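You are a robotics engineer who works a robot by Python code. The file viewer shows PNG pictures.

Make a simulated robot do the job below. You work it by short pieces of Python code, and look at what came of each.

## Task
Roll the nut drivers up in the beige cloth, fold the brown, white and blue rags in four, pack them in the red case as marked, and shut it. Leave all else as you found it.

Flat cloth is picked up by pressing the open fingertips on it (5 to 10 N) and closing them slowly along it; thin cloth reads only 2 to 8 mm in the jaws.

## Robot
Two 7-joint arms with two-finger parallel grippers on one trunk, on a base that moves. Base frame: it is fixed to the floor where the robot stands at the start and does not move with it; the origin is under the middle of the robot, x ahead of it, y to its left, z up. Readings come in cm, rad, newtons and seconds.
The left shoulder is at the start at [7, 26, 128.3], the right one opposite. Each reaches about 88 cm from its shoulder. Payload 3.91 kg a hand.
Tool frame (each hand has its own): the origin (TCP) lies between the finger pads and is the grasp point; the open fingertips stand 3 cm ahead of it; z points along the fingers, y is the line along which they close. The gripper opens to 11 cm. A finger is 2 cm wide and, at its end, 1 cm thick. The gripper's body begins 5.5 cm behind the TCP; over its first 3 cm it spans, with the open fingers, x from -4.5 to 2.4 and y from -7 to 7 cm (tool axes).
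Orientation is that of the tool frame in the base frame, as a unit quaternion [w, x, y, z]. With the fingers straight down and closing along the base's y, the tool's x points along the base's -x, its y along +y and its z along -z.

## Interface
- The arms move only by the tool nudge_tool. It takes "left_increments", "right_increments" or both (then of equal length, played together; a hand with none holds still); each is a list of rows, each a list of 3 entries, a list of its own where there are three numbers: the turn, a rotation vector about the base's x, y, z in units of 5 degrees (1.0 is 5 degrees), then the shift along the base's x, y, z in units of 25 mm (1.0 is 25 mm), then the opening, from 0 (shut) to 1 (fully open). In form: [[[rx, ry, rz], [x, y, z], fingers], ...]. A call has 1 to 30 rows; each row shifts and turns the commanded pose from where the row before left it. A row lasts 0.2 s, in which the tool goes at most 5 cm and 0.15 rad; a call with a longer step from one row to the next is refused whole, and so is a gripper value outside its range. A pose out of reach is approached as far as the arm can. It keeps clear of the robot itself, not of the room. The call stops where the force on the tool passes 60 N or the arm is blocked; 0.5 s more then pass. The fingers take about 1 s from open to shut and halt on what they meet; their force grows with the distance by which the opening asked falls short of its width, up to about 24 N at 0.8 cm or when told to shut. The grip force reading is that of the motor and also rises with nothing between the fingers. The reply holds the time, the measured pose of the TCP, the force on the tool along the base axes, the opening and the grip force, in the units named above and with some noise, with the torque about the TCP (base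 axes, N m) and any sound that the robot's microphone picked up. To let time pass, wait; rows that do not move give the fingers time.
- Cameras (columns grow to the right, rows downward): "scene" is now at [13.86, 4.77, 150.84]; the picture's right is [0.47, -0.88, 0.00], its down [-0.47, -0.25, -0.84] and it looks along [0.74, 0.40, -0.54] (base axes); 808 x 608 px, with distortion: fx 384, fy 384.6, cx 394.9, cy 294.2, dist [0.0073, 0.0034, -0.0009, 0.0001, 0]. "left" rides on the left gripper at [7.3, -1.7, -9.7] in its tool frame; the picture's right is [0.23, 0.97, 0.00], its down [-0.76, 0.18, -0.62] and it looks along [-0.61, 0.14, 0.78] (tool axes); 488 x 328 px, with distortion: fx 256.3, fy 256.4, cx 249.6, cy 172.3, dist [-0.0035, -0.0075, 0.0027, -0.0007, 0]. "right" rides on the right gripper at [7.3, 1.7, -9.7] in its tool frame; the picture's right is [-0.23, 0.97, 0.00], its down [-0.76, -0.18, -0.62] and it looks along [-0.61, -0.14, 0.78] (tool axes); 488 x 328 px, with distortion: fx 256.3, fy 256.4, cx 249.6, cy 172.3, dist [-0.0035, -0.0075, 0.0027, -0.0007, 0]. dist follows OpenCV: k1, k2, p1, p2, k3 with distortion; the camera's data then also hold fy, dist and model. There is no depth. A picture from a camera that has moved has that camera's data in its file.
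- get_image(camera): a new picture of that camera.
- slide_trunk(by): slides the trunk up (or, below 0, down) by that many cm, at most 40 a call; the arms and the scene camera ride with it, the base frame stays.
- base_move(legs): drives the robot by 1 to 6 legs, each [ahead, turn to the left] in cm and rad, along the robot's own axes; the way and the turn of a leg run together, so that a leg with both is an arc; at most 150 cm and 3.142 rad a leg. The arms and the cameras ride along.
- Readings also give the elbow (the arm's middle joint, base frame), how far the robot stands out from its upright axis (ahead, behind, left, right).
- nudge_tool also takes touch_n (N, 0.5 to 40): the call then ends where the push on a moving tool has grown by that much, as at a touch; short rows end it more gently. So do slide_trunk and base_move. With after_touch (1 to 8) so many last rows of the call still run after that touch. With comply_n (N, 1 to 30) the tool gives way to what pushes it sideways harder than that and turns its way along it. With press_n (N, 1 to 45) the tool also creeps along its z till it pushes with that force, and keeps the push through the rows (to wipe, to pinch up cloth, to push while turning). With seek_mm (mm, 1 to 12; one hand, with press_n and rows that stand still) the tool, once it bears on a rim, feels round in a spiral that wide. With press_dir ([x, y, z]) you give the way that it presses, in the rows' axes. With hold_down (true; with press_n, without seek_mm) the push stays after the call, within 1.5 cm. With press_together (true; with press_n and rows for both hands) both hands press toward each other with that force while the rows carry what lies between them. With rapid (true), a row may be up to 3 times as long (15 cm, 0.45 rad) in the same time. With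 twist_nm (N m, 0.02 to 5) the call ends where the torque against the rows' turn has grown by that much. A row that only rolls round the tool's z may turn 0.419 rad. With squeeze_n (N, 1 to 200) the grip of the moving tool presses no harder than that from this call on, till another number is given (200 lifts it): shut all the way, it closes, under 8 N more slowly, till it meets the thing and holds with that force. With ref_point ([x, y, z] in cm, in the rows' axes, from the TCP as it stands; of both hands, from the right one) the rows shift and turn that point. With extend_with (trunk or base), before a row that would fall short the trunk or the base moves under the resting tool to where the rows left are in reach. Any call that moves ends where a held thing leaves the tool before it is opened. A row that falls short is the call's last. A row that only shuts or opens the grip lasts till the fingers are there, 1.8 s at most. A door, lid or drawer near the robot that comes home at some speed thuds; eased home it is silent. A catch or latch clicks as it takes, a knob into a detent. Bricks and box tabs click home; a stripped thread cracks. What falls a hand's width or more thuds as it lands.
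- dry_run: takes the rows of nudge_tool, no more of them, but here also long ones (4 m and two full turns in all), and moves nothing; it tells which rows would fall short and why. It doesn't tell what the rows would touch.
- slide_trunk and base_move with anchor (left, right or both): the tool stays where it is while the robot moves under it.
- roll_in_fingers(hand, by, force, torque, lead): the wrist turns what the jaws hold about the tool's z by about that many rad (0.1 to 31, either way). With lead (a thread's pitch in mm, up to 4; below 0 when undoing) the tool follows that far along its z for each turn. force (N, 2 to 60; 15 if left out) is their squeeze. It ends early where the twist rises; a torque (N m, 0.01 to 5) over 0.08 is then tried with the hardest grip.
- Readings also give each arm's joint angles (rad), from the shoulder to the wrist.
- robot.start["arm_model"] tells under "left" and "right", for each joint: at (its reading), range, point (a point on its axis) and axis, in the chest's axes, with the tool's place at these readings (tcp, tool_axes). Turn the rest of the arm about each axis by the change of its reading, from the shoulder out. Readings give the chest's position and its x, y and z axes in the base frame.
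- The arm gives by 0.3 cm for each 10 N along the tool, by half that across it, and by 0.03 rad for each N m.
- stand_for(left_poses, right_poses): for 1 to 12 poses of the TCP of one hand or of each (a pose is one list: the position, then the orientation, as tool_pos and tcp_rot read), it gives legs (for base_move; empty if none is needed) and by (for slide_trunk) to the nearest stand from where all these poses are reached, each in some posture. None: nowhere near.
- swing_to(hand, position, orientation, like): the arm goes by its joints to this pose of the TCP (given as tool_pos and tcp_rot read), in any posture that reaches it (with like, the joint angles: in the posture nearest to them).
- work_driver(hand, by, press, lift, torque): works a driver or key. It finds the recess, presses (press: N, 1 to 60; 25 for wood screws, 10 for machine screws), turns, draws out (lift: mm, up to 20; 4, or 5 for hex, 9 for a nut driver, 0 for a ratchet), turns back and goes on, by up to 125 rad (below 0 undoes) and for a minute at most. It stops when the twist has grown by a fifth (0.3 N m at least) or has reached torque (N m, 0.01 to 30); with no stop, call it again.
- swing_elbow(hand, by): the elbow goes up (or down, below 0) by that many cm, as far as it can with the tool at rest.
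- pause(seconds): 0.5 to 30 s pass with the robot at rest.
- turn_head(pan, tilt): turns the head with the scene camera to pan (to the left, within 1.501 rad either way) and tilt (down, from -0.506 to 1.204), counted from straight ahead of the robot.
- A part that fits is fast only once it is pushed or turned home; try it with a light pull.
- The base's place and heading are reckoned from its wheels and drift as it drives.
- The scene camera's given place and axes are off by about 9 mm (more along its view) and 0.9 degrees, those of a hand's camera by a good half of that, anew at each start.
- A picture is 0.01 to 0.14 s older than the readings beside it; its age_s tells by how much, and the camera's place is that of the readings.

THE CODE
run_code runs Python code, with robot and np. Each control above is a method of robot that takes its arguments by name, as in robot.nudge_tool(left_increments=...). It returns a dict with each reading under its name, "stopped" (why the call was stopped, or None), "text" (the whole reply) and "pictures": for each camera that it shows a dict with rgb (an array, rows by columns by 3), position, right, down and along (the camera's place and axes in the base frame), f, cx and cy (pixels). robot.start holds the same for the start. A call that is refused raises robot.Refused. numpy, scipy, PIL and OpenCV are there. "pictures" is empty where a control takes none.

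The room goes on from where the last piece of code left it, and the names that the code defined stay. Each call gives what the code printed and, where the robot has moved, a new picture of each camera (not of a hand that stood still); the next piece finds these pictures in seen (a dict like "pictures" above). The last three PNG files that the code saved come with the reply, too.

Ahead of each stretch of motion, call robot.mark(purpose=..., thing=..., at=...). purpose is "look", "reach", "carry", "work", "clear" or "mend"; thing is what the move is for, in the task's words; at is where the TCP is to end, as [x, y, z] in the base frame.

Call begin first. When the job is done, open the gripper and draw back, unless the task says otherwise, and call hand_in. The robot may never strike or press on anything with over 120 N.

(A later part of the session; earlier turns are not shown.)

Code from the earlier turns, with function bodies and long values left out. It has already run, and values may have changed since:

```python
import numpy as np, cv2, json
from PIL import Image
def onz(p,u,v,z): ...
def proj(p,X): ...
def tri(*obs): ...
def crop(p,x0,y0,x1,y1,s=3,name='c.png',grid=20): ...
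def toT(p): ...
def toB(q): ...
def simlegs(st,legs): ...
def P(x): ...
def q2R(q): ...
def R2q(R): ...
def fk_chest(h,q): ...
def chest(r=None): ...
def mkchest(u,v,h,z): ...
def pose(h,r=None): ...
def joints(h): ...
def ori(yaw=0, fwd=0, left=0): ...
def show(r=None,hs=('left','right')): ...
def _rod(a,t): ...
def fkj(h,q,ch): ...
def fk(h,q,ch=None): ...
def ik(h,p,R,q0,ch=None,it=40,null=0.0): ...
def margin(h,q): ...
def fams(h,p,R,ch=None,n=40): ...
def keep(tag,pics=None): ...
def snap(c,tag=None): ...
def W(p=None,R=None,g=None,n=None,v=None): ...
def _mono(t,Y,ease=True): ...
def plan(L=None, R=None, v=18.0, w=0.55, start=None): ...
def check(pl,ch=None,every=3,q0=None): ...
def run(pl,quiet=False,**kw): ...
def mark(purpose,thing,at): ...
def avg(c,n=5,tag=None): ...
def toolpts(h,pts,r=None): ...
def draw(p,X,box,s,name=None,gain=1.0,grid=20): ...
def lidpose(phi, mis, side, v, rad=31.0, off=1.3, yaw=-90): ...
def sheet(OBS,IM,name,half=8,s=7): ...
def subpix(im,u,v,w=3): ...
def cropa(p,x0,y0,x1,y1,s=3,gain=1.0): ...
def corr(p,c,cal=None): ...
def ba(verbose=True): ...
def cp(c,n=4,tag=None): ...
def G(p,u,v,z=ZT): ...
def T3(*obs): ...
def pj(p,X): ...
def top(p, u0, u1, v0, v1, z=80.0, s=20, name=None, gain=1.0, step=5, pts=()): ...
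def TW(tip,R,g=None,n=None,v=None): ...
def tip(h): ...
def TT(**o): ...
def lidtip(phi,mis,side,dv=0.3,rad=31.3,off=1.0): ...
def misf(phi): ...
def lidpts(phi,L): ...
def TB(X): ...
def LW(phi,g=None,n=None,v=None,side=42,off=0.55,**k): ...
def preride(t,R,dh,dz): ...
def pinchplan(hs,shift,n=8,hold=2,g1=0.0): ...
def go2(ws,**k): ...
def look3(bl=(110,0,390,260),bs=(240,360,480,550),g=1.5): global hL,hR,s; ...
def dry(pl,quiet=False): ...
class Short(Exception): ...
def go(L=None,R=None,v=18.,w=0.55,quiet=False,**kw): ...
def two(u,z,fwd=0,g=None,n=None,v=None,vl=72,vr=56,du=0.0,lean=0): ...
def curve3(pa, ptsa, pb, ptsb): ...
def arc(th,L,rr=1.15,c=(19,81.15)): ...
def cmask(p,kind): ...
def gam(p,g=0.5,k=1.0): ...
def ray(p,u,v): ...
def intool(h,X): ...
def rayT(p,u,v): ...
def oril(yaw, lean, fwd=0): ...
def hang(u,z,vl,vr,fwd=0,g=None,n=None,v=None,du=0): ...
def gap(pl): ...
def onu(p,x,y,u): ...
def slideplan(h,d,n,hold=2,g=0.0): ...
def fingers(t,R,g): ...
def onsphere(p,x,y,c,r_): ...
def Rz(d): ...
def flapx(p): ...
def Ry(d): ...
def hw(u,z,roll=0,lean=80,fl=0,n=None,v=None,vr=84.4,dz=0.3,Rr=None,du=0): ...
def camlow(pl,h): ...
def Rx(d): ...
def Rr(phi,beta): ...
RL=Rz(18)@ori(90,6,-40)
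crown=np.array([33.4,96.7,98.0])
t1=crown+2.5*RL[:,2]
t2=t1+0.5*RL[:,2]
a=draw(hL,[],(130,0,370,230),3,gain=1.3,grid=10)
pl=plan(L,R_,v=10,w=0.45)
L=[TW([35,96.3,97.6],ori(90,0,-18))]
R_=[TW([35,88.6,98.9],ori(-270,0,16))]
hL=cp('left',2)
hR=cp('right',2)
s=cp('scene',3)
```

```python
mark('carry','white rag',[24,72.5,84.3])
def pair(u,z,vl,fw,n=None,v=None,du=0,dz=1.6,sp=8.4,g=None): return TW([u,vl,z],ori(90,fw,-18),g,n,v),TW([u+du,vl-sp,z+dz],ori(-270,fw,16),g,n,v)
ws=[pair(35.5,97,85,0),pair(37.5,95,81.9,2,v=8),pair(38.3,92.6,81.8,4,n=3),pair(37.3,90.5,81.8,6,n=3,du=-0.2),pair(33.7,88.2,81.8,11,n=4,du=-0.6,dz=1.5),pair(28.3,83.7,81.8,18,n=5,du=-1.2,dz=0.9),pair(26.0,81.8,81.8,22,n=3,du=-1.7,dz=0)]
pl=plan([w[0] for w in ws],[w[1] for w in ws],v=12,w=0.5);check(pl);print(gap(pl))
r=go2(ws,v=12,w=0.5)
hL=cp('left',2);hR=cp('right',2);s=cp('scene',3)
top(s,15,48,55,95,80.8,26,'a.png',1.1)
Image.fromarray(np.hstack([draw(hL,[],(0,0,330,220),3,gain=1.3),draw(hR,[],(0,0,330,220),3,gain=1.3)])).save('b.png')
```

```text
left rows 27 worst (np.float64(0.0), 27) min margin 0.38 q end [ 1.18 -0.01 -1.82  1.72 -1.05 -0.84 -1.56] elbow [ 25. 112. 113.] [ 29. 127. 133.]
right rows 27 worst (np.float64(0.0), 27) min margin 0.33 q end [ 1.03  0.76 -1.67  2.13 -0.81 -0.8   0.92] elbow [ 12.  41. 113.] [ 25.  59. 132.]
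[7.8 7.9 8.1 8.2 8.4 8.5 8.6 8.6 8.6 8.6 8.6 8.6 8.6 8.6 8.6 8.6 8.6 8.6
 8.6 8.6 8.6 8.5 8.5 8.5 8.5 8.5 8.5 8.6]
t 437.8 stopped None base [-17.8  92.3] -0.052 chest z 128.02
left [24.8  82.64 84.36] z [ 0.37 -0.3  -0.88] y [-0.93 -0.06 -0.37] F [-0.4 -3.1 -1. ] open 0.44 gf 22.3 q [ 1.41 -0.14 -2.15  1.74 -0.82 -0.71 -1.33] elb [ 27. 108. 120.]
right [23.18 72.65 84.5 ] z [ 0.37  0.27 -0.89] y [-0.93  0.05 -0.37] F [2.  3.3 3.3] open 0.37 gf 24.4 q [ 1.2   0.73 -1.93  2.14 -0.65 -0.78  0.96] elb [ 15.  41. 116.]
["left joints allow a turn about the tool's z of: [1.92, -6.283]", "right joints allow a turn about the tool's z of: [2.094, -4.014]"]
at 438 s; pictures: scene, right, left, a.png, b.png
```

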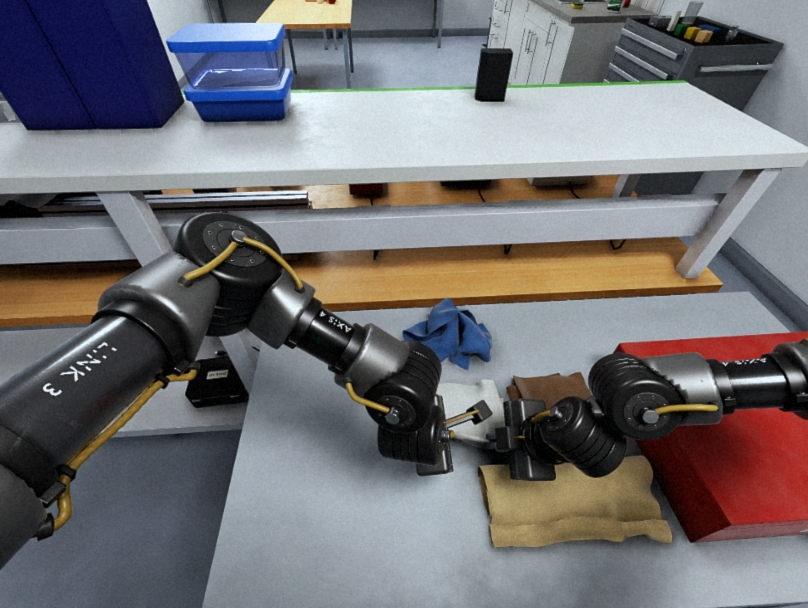

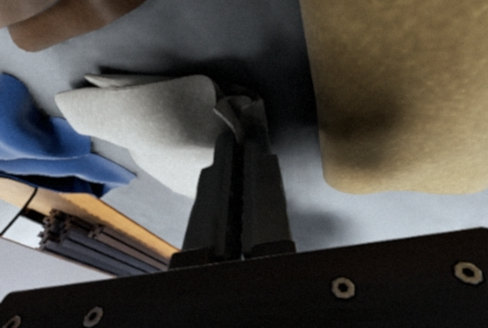

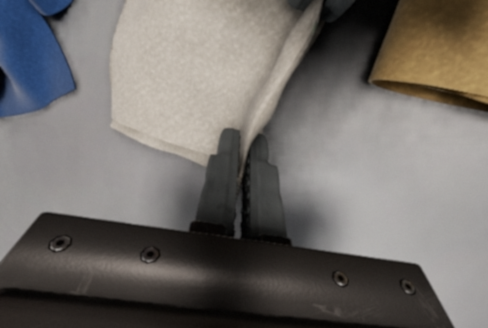

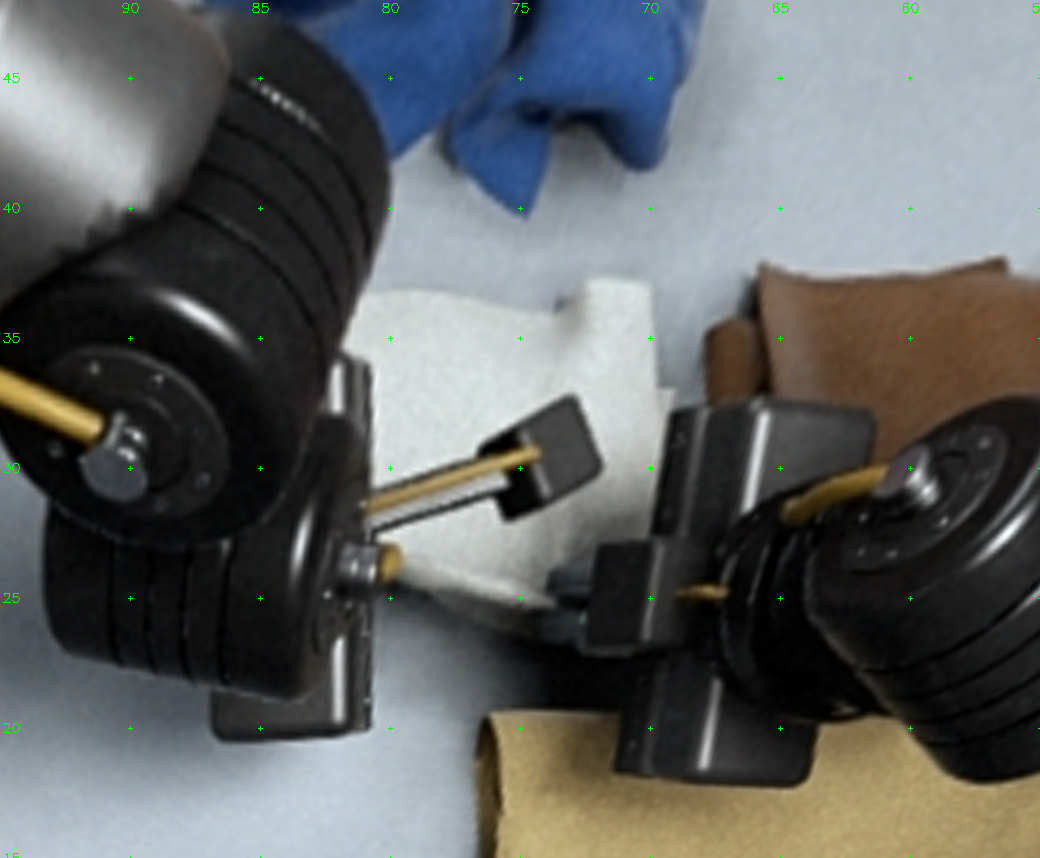

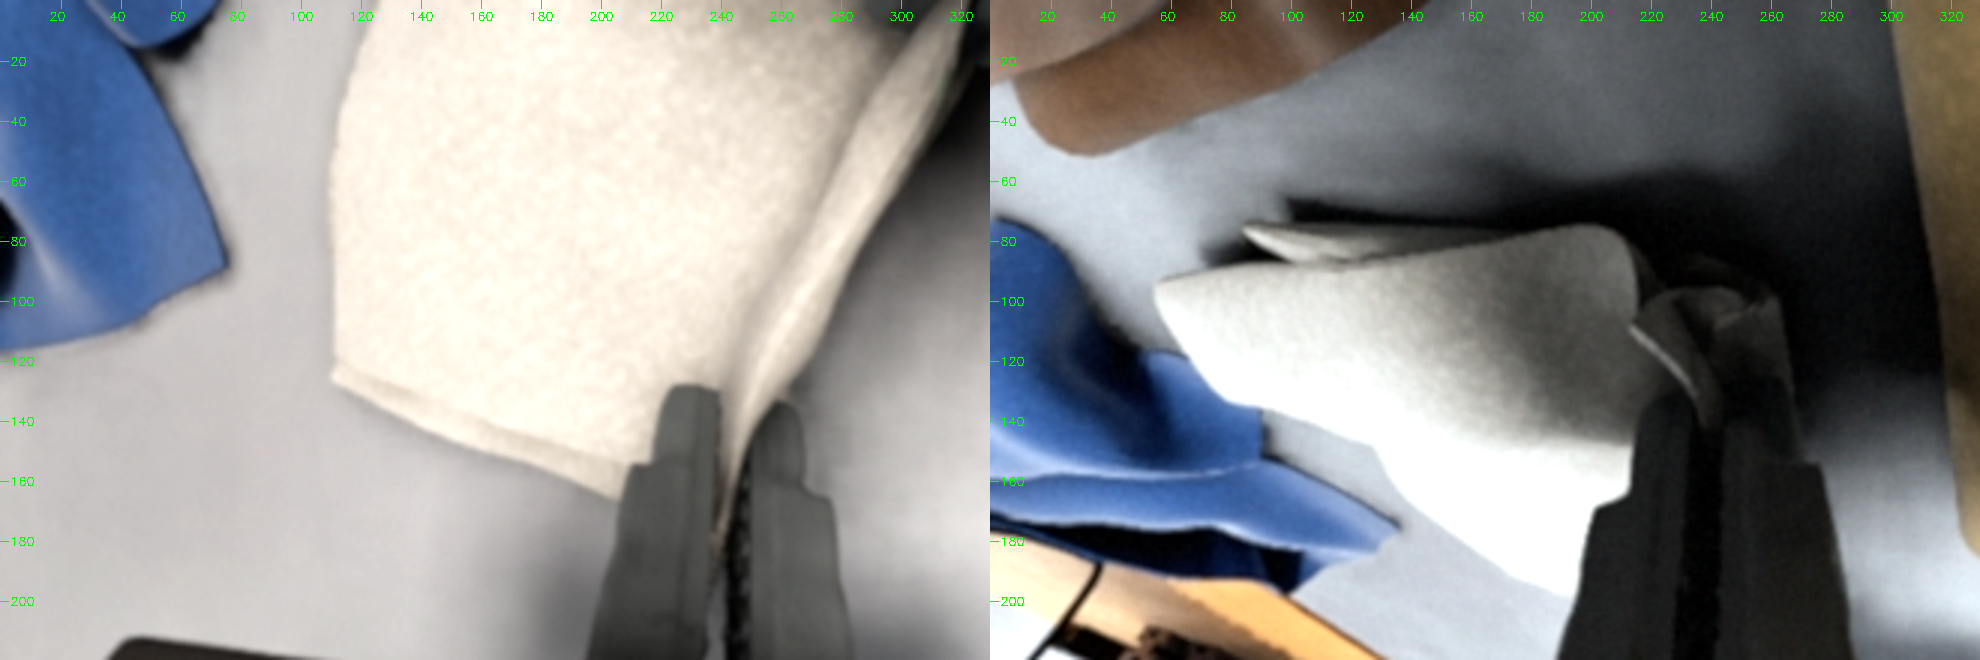

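```python
mark('clear','white rag',[27,99,97])
L=[TW([25.7,81.7,82.4],ori(90,22,-18),4.0,n=4),TW([23.5,83.7,88],ori(90,20,-20),4.4),TW([25,92,93],ori(90,8,-35),5),TW([28,99,94],ori(90,0,-50),6)]
RB=Rz(-30)@ori(-180,0,50)
R_=[TW([24.1,73.6,82.4],ori(-270,22,16),3.6,n=4),TW([22.3,71.8,88],ori(-268,20,18),4.0),TW([32,67,93],ori(-240,20,28),5),TW([44,66,90],RB,5)]
pl=plan(L,R_,v=16,w=0.6);check(pl)
r=go(L,R_,v=16,w=0.6)
hL=cp('left',4);hR=cp('right',6);s=cp('scene',6)
top(s,15,60,48,95,80.8,22,'a.png',1.3)
draw(gam(hR,0.65,1.3),[],(60,0,400,230),4,'b.png',grid=10)
```

```text
left rows 16 worst (np.float64(0.0), 16) min margin 0.26 q end [ 1.15  0.83 -1.5   2.   -0.67  0.04 -2.09] elbow [ 17. 110. 115.] [ 28. 142. 120.]
right rows 16 worst (np.float64(0.0), 16) min margin 0.18 q end [ 1.11  0.85 -1.44  1.45 -0.58  0.22 -0.57] elbow [  8.  35. 113.] [ 14.  41. 120.]
t 441.5 stopped None base [-17.8  92.3] -0.052 chest z 127.97
left [ 28.08 101.33  95.98] z [ 0.   -0.76 -0.65] y [-1. -0. -0.] F [-0.3 -0.5 -0.7] open 5.96 gf 0.1 q [ 1.44  0.8  -1.95  2.01 -0.37  0.06 -2.01] elb [ 20. 142. 123.]
right [42.85 63.92 91.88] z [ 0.39  0.66 -0.65] y [-0.32 -0.56 -0.76] F [2.6 1.2 2.3] open 5.13 gf 0.1 q [ 1.32  0.85 -1.85  1.48 -0.31  0.27 -0.41] elb [ 13.  38. 120.]
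["left joints allow a turn about the tool's z of: [1.047, -5.061]", "right joints allow a turn about the tool's z of: [3.84, -2.793]"]
at 442 s; pictures: scene, right, left, a.png, b.png
```

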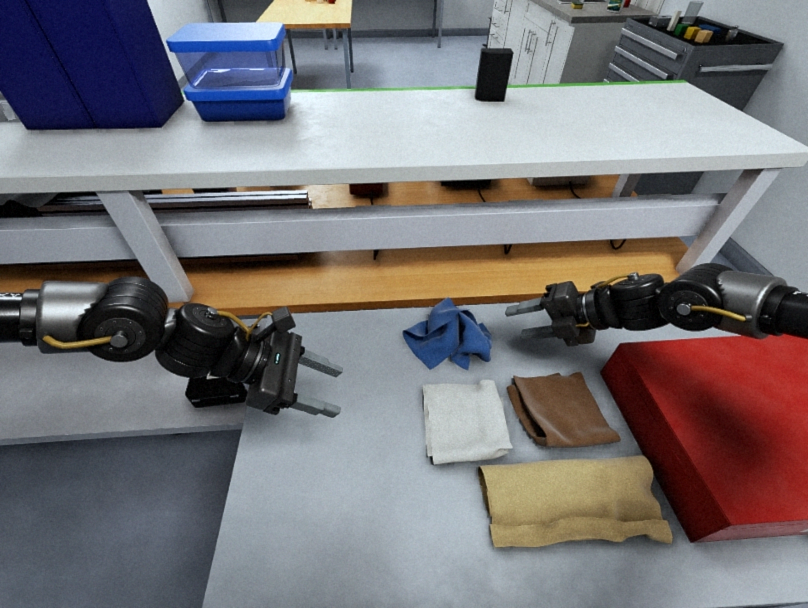

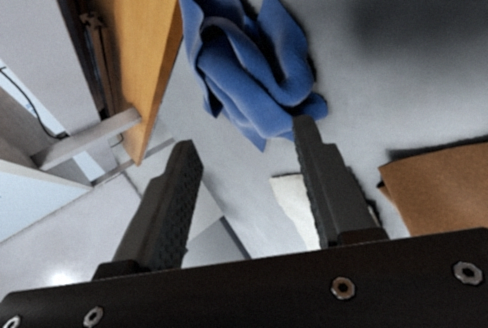

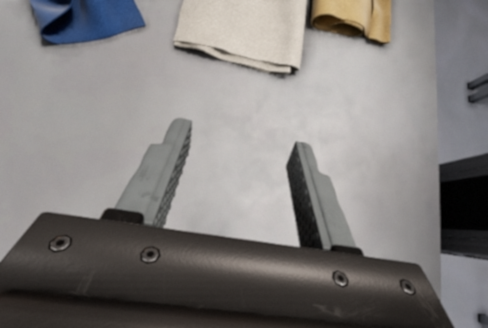

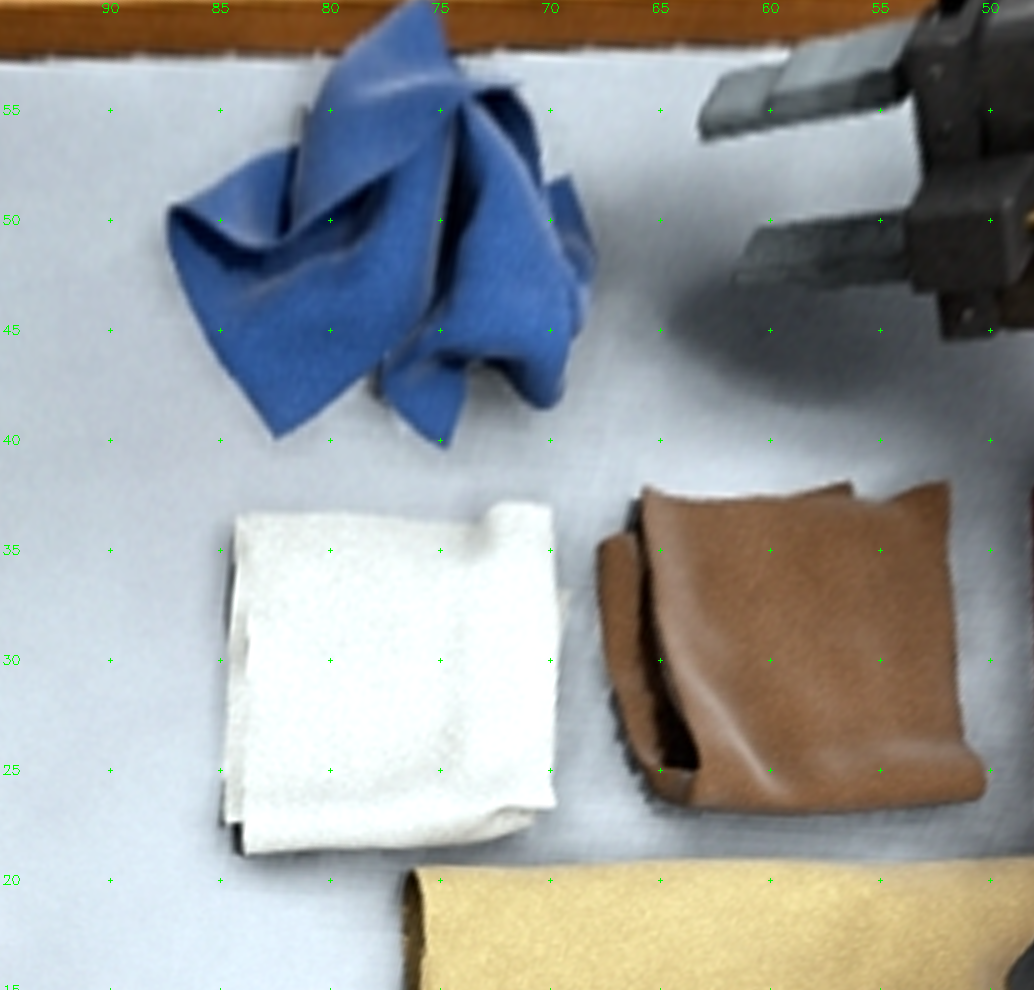

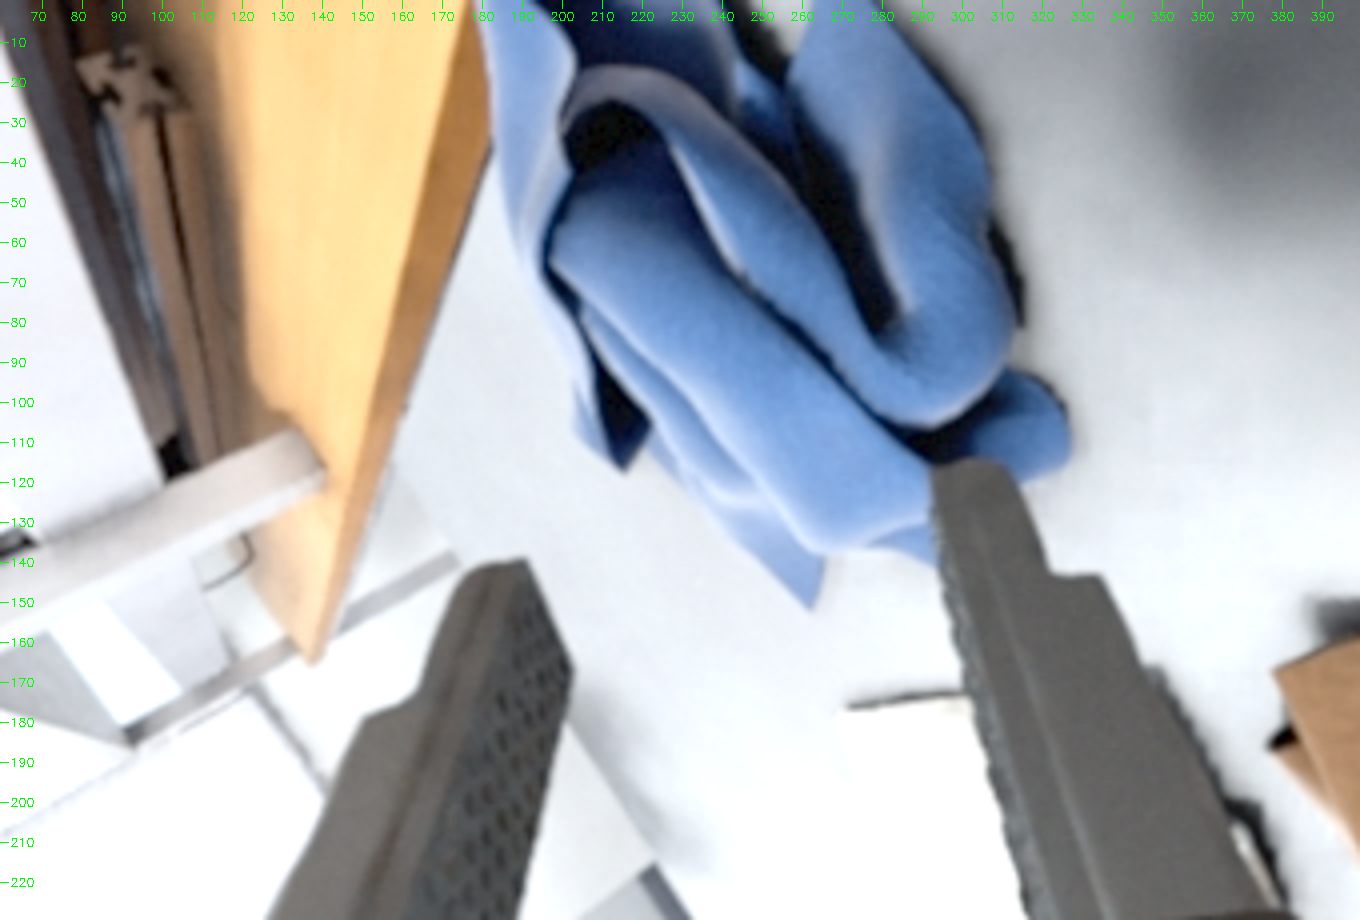

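```python
draw(gam(hR,0.6,1.3),[],(165,0,255,110),10,'b.png',grid=10)
draw(gam(s,0.6,1.2),[],(425,288,485,338),18,'a.png',grid=10)
print(T3((s,469,309),(hR,203,17)))
print(curve3(s,[(464,310),(459,311.5),(454,315.5),(450,319),(440,326),(430,332)],hR,[(203,17),(200,28),(199,40),(194,55),(194,66),(200,80),(206,92),(208,105)]))
print(T3((s,430,369),(hR,262,152)))
```

```text
(array([53.4 , 72.32, 84.12]), [0.13, 0.13])
[([51.3, 74.0, 86.0], 0.0), ([51.2, 75.1, 85.7], 0.0), ([50.4, 76.3, 85.4], 0.01), ([49.8, 77.2, 85.0], 0.01), ([48.4, 79.5, 84.5], 0.05), ([48.4, 81.7, 83.3], 0.46)]
(array([40.51, 82.29, 80.29]), [0.03, 0.03])
at 442 s; pictures: b.png, a.png
```

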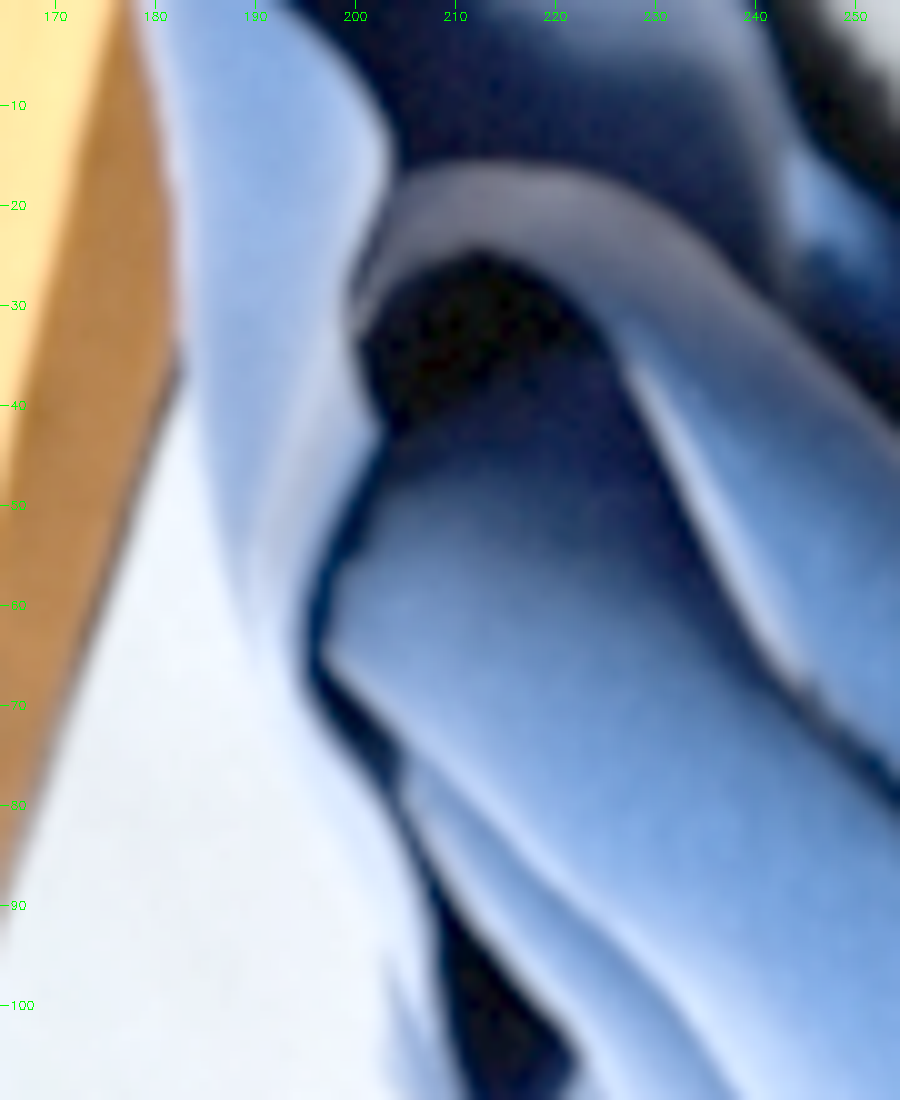

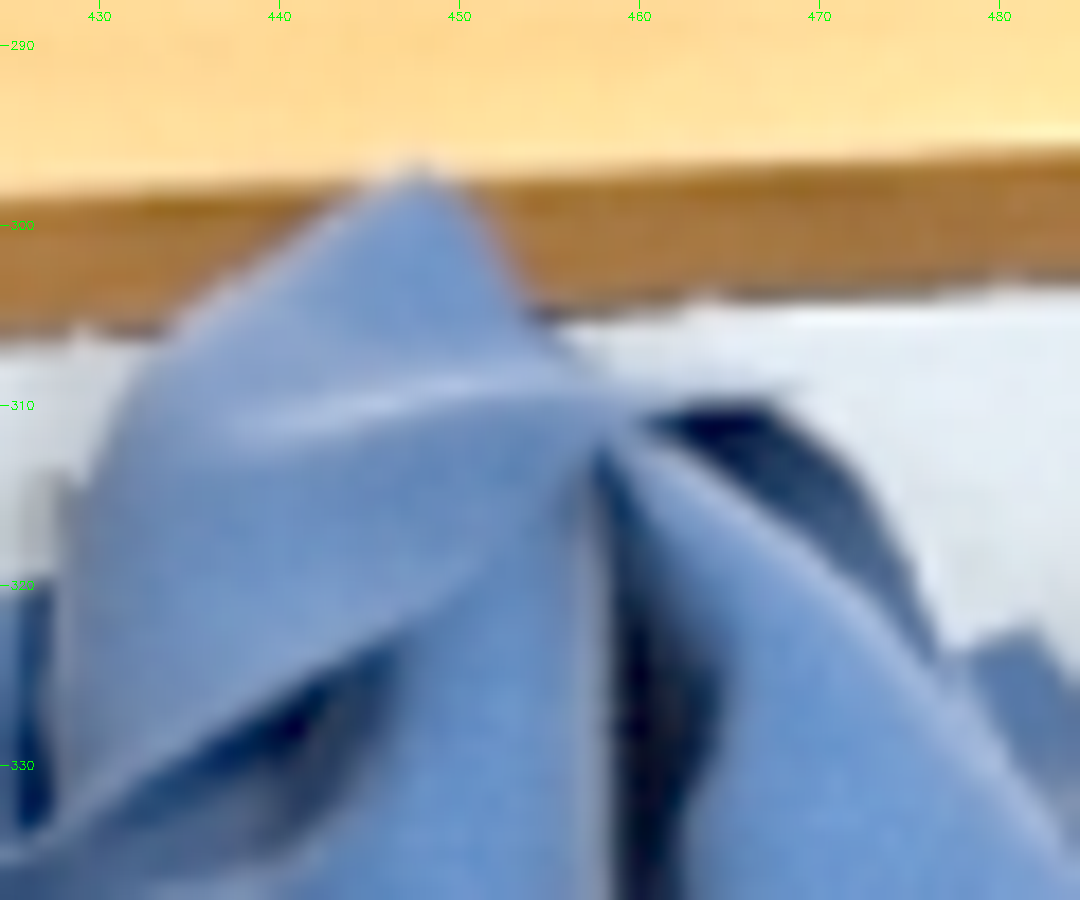

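```python
mark('reach','blue rag',[51,67,90])
hRb=hR
r=go(None,[TW([51.5,68.5,88.5],Rz(-32)@ori(-180,0,52),4)],v=12,w=0.5)
hR=cp('right',8);s=cp('scene',6)
draw(gam(hR,0.6,1.3),[],(150,10,330,190),6,'b.png',grid=10)
draw(gam(s,0.6,1.2),[],(425,285,505,345),14,'a.png',grid=10)
print(pj(hR,[[53.4,72.3,84.1],[51.2,75.1,85.7]]).round(0),[pj(hR,[G(s,448,297,z)])[0].round(0) for z in (82,84,86,88)],[pj(hR,[G(s,469,309,z)])[0].round(0) for z in (82,84,86,88)])
```

```text
t 442.9 stopped None base [-17.8  92.3] -0.052 chest z 127.97
right [50.24 66.51 90.35] z [ 0.42  0.67 -0.61] y [-0.33 -0.52 -0.79] F [2.1 1.1 2.6] open 3.98 gf 0.0 q [ 1.28  0.64 -1.8   1.13 -0.29  0.4  -0.4 ] elb [ 18.  44. 118.]
["right joints allow a turn about the tool's z of: [6.283, -3.142]"]
[[259. 100.]
 [243. 144.]] [array([225.,  44.]), array([216.,  76.]), array([207., 107.]), array([199., 139.])] [array([273.,  63.]), array([261., 100.]), array([249., 136.]), array([237., 173.])]
at 443 s; pictures: scene, right, b.png, a.png
```

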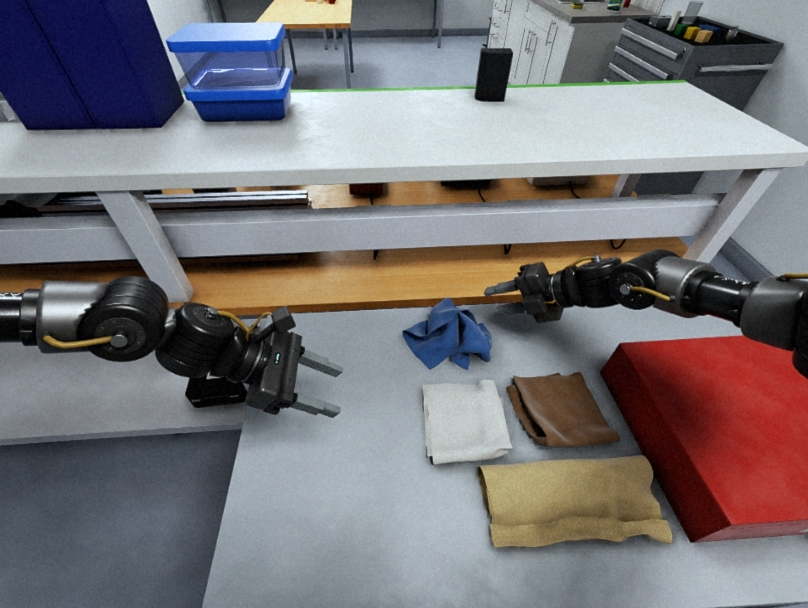

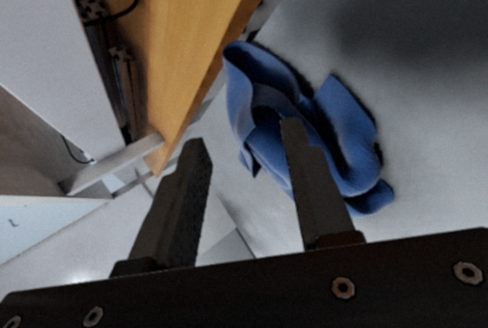

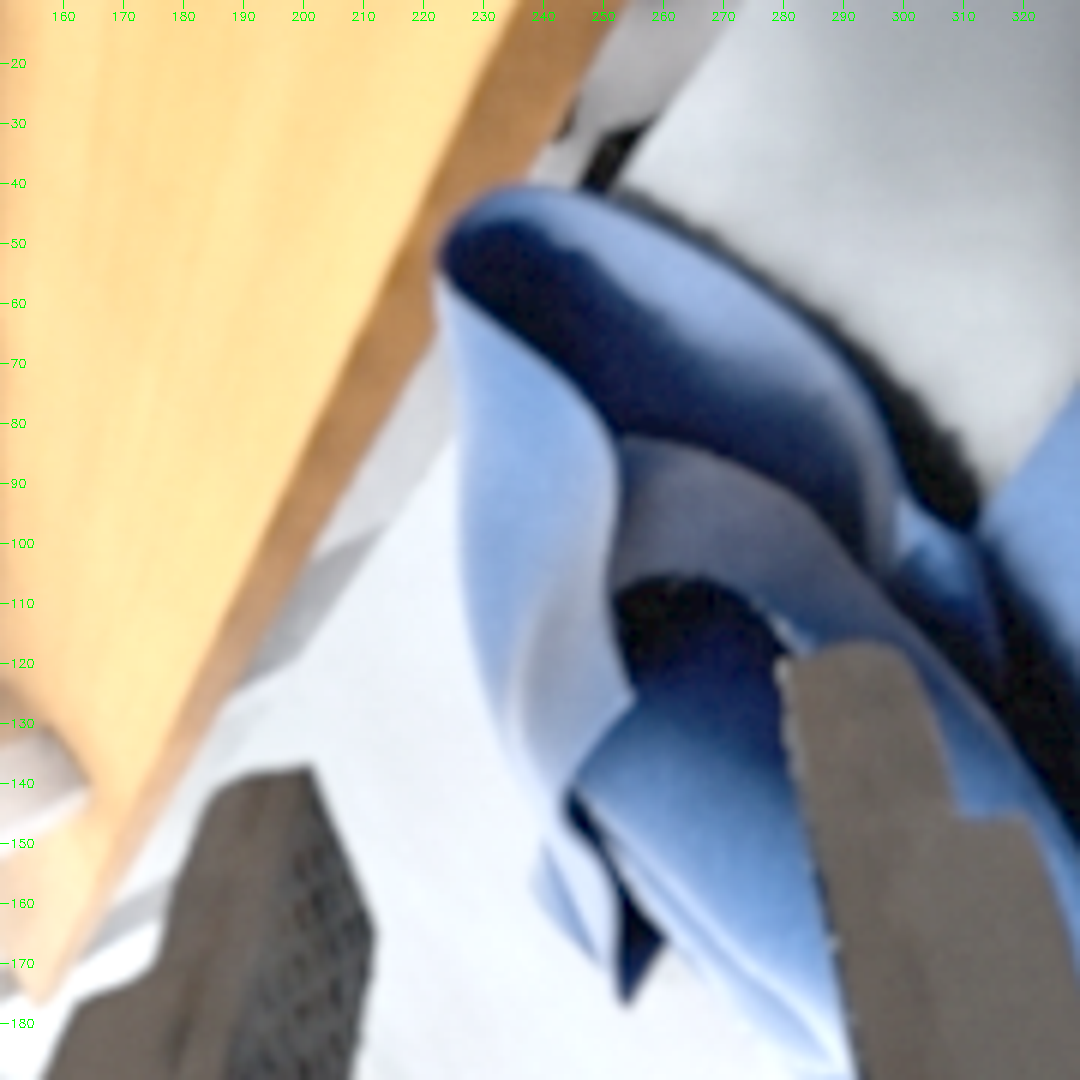

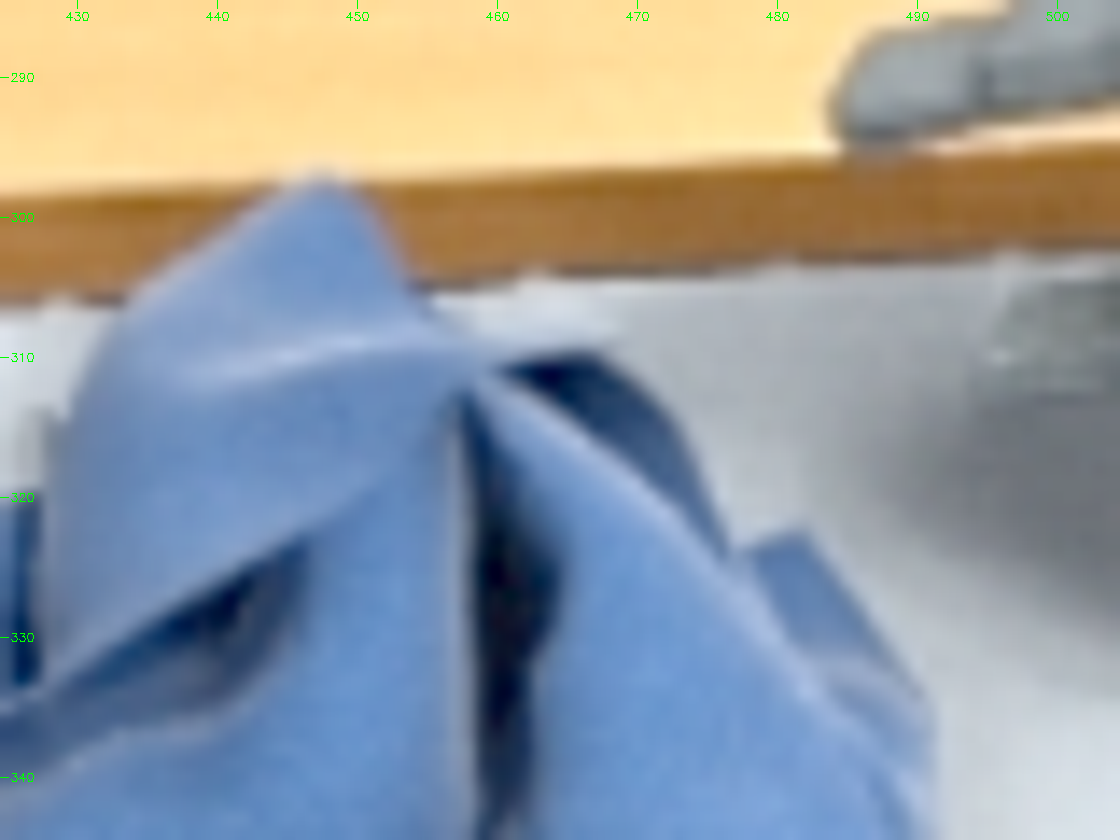

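```python
print('corner',T3((s,469,309),(hR,255,126),(hRb,203,42)))
print('far edge',curve3(hR,[(252,115),(251,103),(252,88),(246,74),(235,65),(223,56)],hRb,[(203,42),(200,32),(201,22),(203,13),(199,6),(192,0),(175,-12)]))
print('near edge',curve3(hR,[(250,131),(244,138),(243,145),(250,157)],hRb,[(203,42),(199,50),(195,60),(195,68),(200,75),(205,83),(208,95)]))
print('ridge1 apex',T3((hR,246,141),(hRb,197,65)))
print('ridge1 far side',curve3(hR,[(252,133),(262,124),(272,121)],hRb,[(197,65),(200,53),(205,46),(214,41),(226,37)]))
print('ridge2 rim',curve3(hR,[(252,110),(262,105),(273,108),(280,115)],hRb,[(200,33),(205,27),(212,24),(220,27),(226,34),(232,46)]))
print('ridge2 top',curve3(hR,[(254,82),(265,83),(280,89)],hRb,[(204,17),(212,16),(224,17),(235,23),(250,37)]))
```

```text
corner (array([51.98, 72.66, 85.27]), [0.16, 0.04, 0.14])
far edge [([52.8, 74.5, 84.0], 0.0), ([53.6, 74.0, 83.8], 0.0), ([54.7, 74.6, 82.7], 0.0), ([56.8, 78.8, 79.9], 0.0), ([61.2, 90.0, 73.7], 0.0), ([88.1, 166.3, 30.8], 0.01)]
near edge [([51.8, 73.7, 85.3], 0.0), ([51.6, 74.9, 85.5], 0.0), ([51.1, 75.3, 85.6], 0.01), ([50.3, 72.0, 87.2], 0.0)]
ridge1 apex (array([51.29, 75.31, 85.3 ]), [0.03, 0.03])
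ridge1 far side [([51.6, 73.7, 85.3], 0.0), ([51.8, 73.2, 84.4], 0.0), ([51.6, 72.6, 83.9], 0.0)]
ridge2 rim [([53.1, 73.8, 84.2], 0.0), ([53.0, 72.9, 83.8], 0.0), ([52.4, 72.1, 83.6], 0.0), ([51.7, 71.7, 83.6], 0.0)]
ridge2 top [([55.4, 76.7, 80.9], 0.0), ([54.8, 75.9, 80.5], 0.01), ([53.6, 74.9, 80.1], 0.0)]
at 443 s; pictures: none, as the robot has not moved
```

```python
def frame(z,y):
    z=np.array(z,float);z/=np.linalg.norm(z);y=np.array(y,float);y-=z*(y@z);y/=np.linalg.norm(y);return np.stack([np.cross(y,z),y,z],1)
RB=frame([0.42,0.76,-0.5],[-0.52,-0.22,-0.82]);print(RB.round(2))
C=np.array([52.0,72.65,85.3]);t1=C+1.7*RB[:,2]-0.35*RB[:,0]-0.35*RB[:,1]
R_=[TW(t1-3.6*RB[:,2],RB,2.0),TW(t1,RB,2.0,n=4)]
mark('reach','blue rag',t1-3*RB[:,2])
r=go(None,R_,v=10,w=0.5)
hR=cp('right',6);s=cp('scene',4)
draw(gam(hR,0.6,1.3),[],(170,50,320,210),6,'b.png',grid=10)
draw(gam(s,0.6,1.2),[],(425,280,505,345),12,'a.png',grid=10)
```

```text
[[ 0.74 -0.53  0.42]
 [-0.61 -0.24  0.76]
 [-0.3  -0.81 -0.5 ]]
t 444.9 stopped None base [-17.8  92.3] -0.052 chest z 127.97
right [51.37 71.97 86.37] z [ 0.42  0.76 -0.5 ] y [-0.53 -0.24 -0.81] F [2.5 1.5 2.7] open 2.02 gf 0.1 q [ 1.11  0.49 -1.65  0.9  -0.23  0.52 -0.18] elb [ 18.  49. 112.]
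["right joints allow a turn about the tool's z of: [6.283, -3.491]"]
at 445 s; pictures: scene, right, b.png, a.png
```

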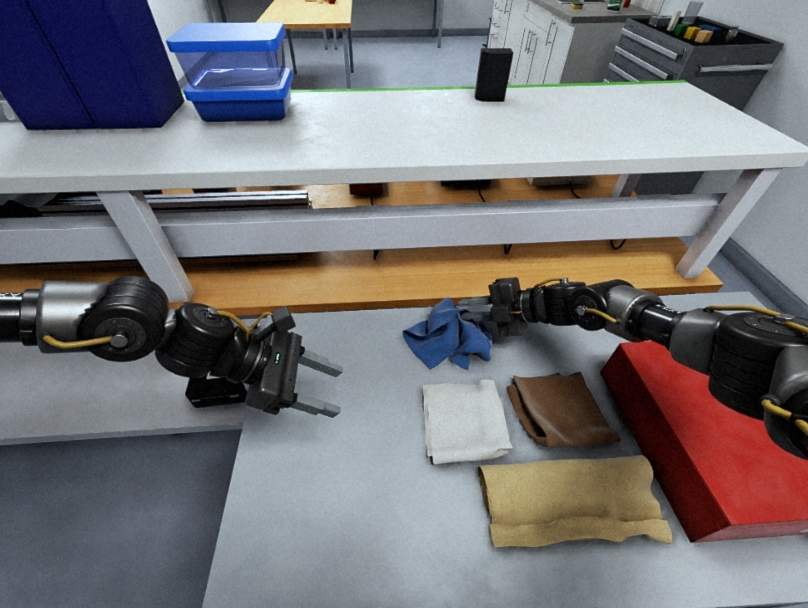

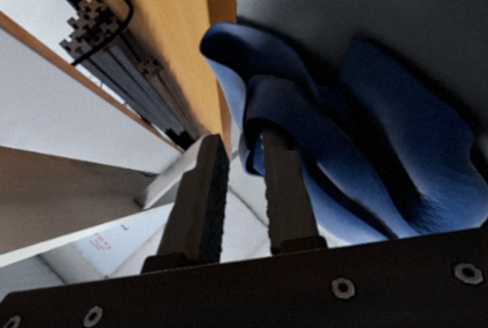

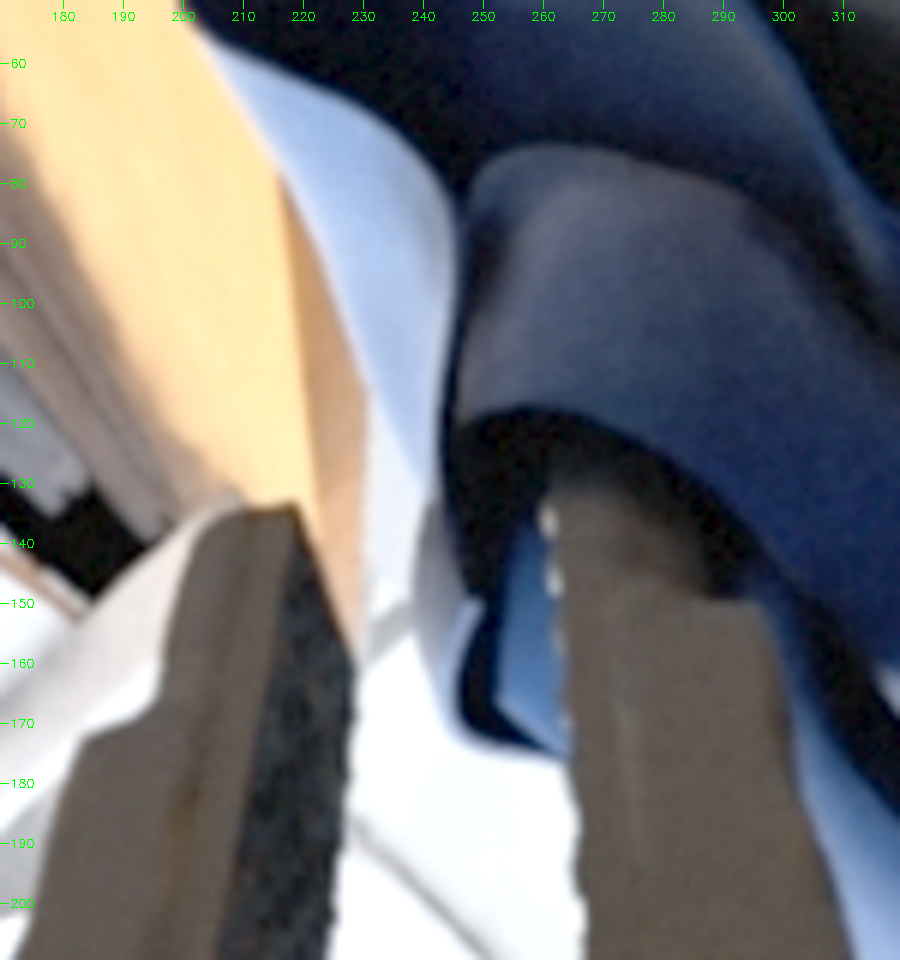

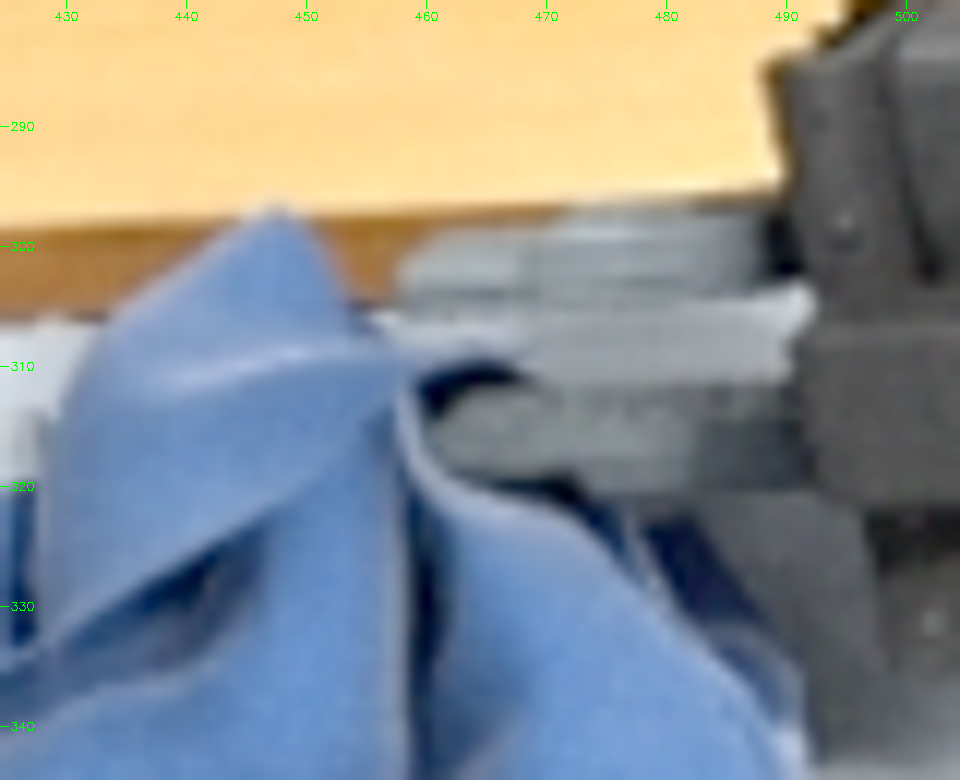

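```python
C,e=T3((s,467.5,308.5),(hR,249.5,150));print(C,e,intool('right',C))
r=go(None,[TW(t1,RB,0,n=3),W(n=2)],v=10,w=0.5)
if r['right_opening']>0.1:
    mark('work','blue rag',[30,88,118])
    r=go(None,[TW(t1+[-0.5,0.5,5],RB),TW([49,78,96],Rz(-25)@ori(-200,0,45))],v=12,w=0.5)
hR=cp('right',3);s=cp('scene',4);hL=cp('left',2)
draw(gam(hR,0.6,1.3),[],(150,0,380,230),4,'b.png',grid=10)
draw(gam(s,0.6,1.2),[],(385,250,505,385),8,'a.png',grid=10)
```

```text
[52.2  72.98 85.25] [0.13, 0.13] [0.33 0.23 1.67]
t 446.7 stopped None base [-17.8  92.3] -0.052 chest z 127.97
right [51.43 71.95 86.3 ] z [ 0.42  0.76 -0.5 ] y [-0.54 -0.24 -0.81] F [2.5 1.2 2.8] open 0.2 gf 21.3 q [ 1.11  0.48 -1.65  0.9  -0.23  0.52 -0.18] elb [ 18.  49. 112.]
["right joints allow a turn about the tool's z of: [4.538, -3.491]"]
t 448.5 stopped None base [-17.8  92.3] -0.052 chest z 127.93
right [48.08 76.1  98.07] z [ 0.3   0.64 -0.71] y [-0.59 -0.46 -0.67] F [2.4 1.2 2.2] open 0.2 gf 20.7 q [ 1.44  0.56 -1.73  1.36 -0.58  0.23  0.02] elb [ 20.  47. 123.]
["right joints allow a turn about the tool's z of: [3.491, -3.491]"]
at 449 s; pictures: scene, right, b.png, a.png
```

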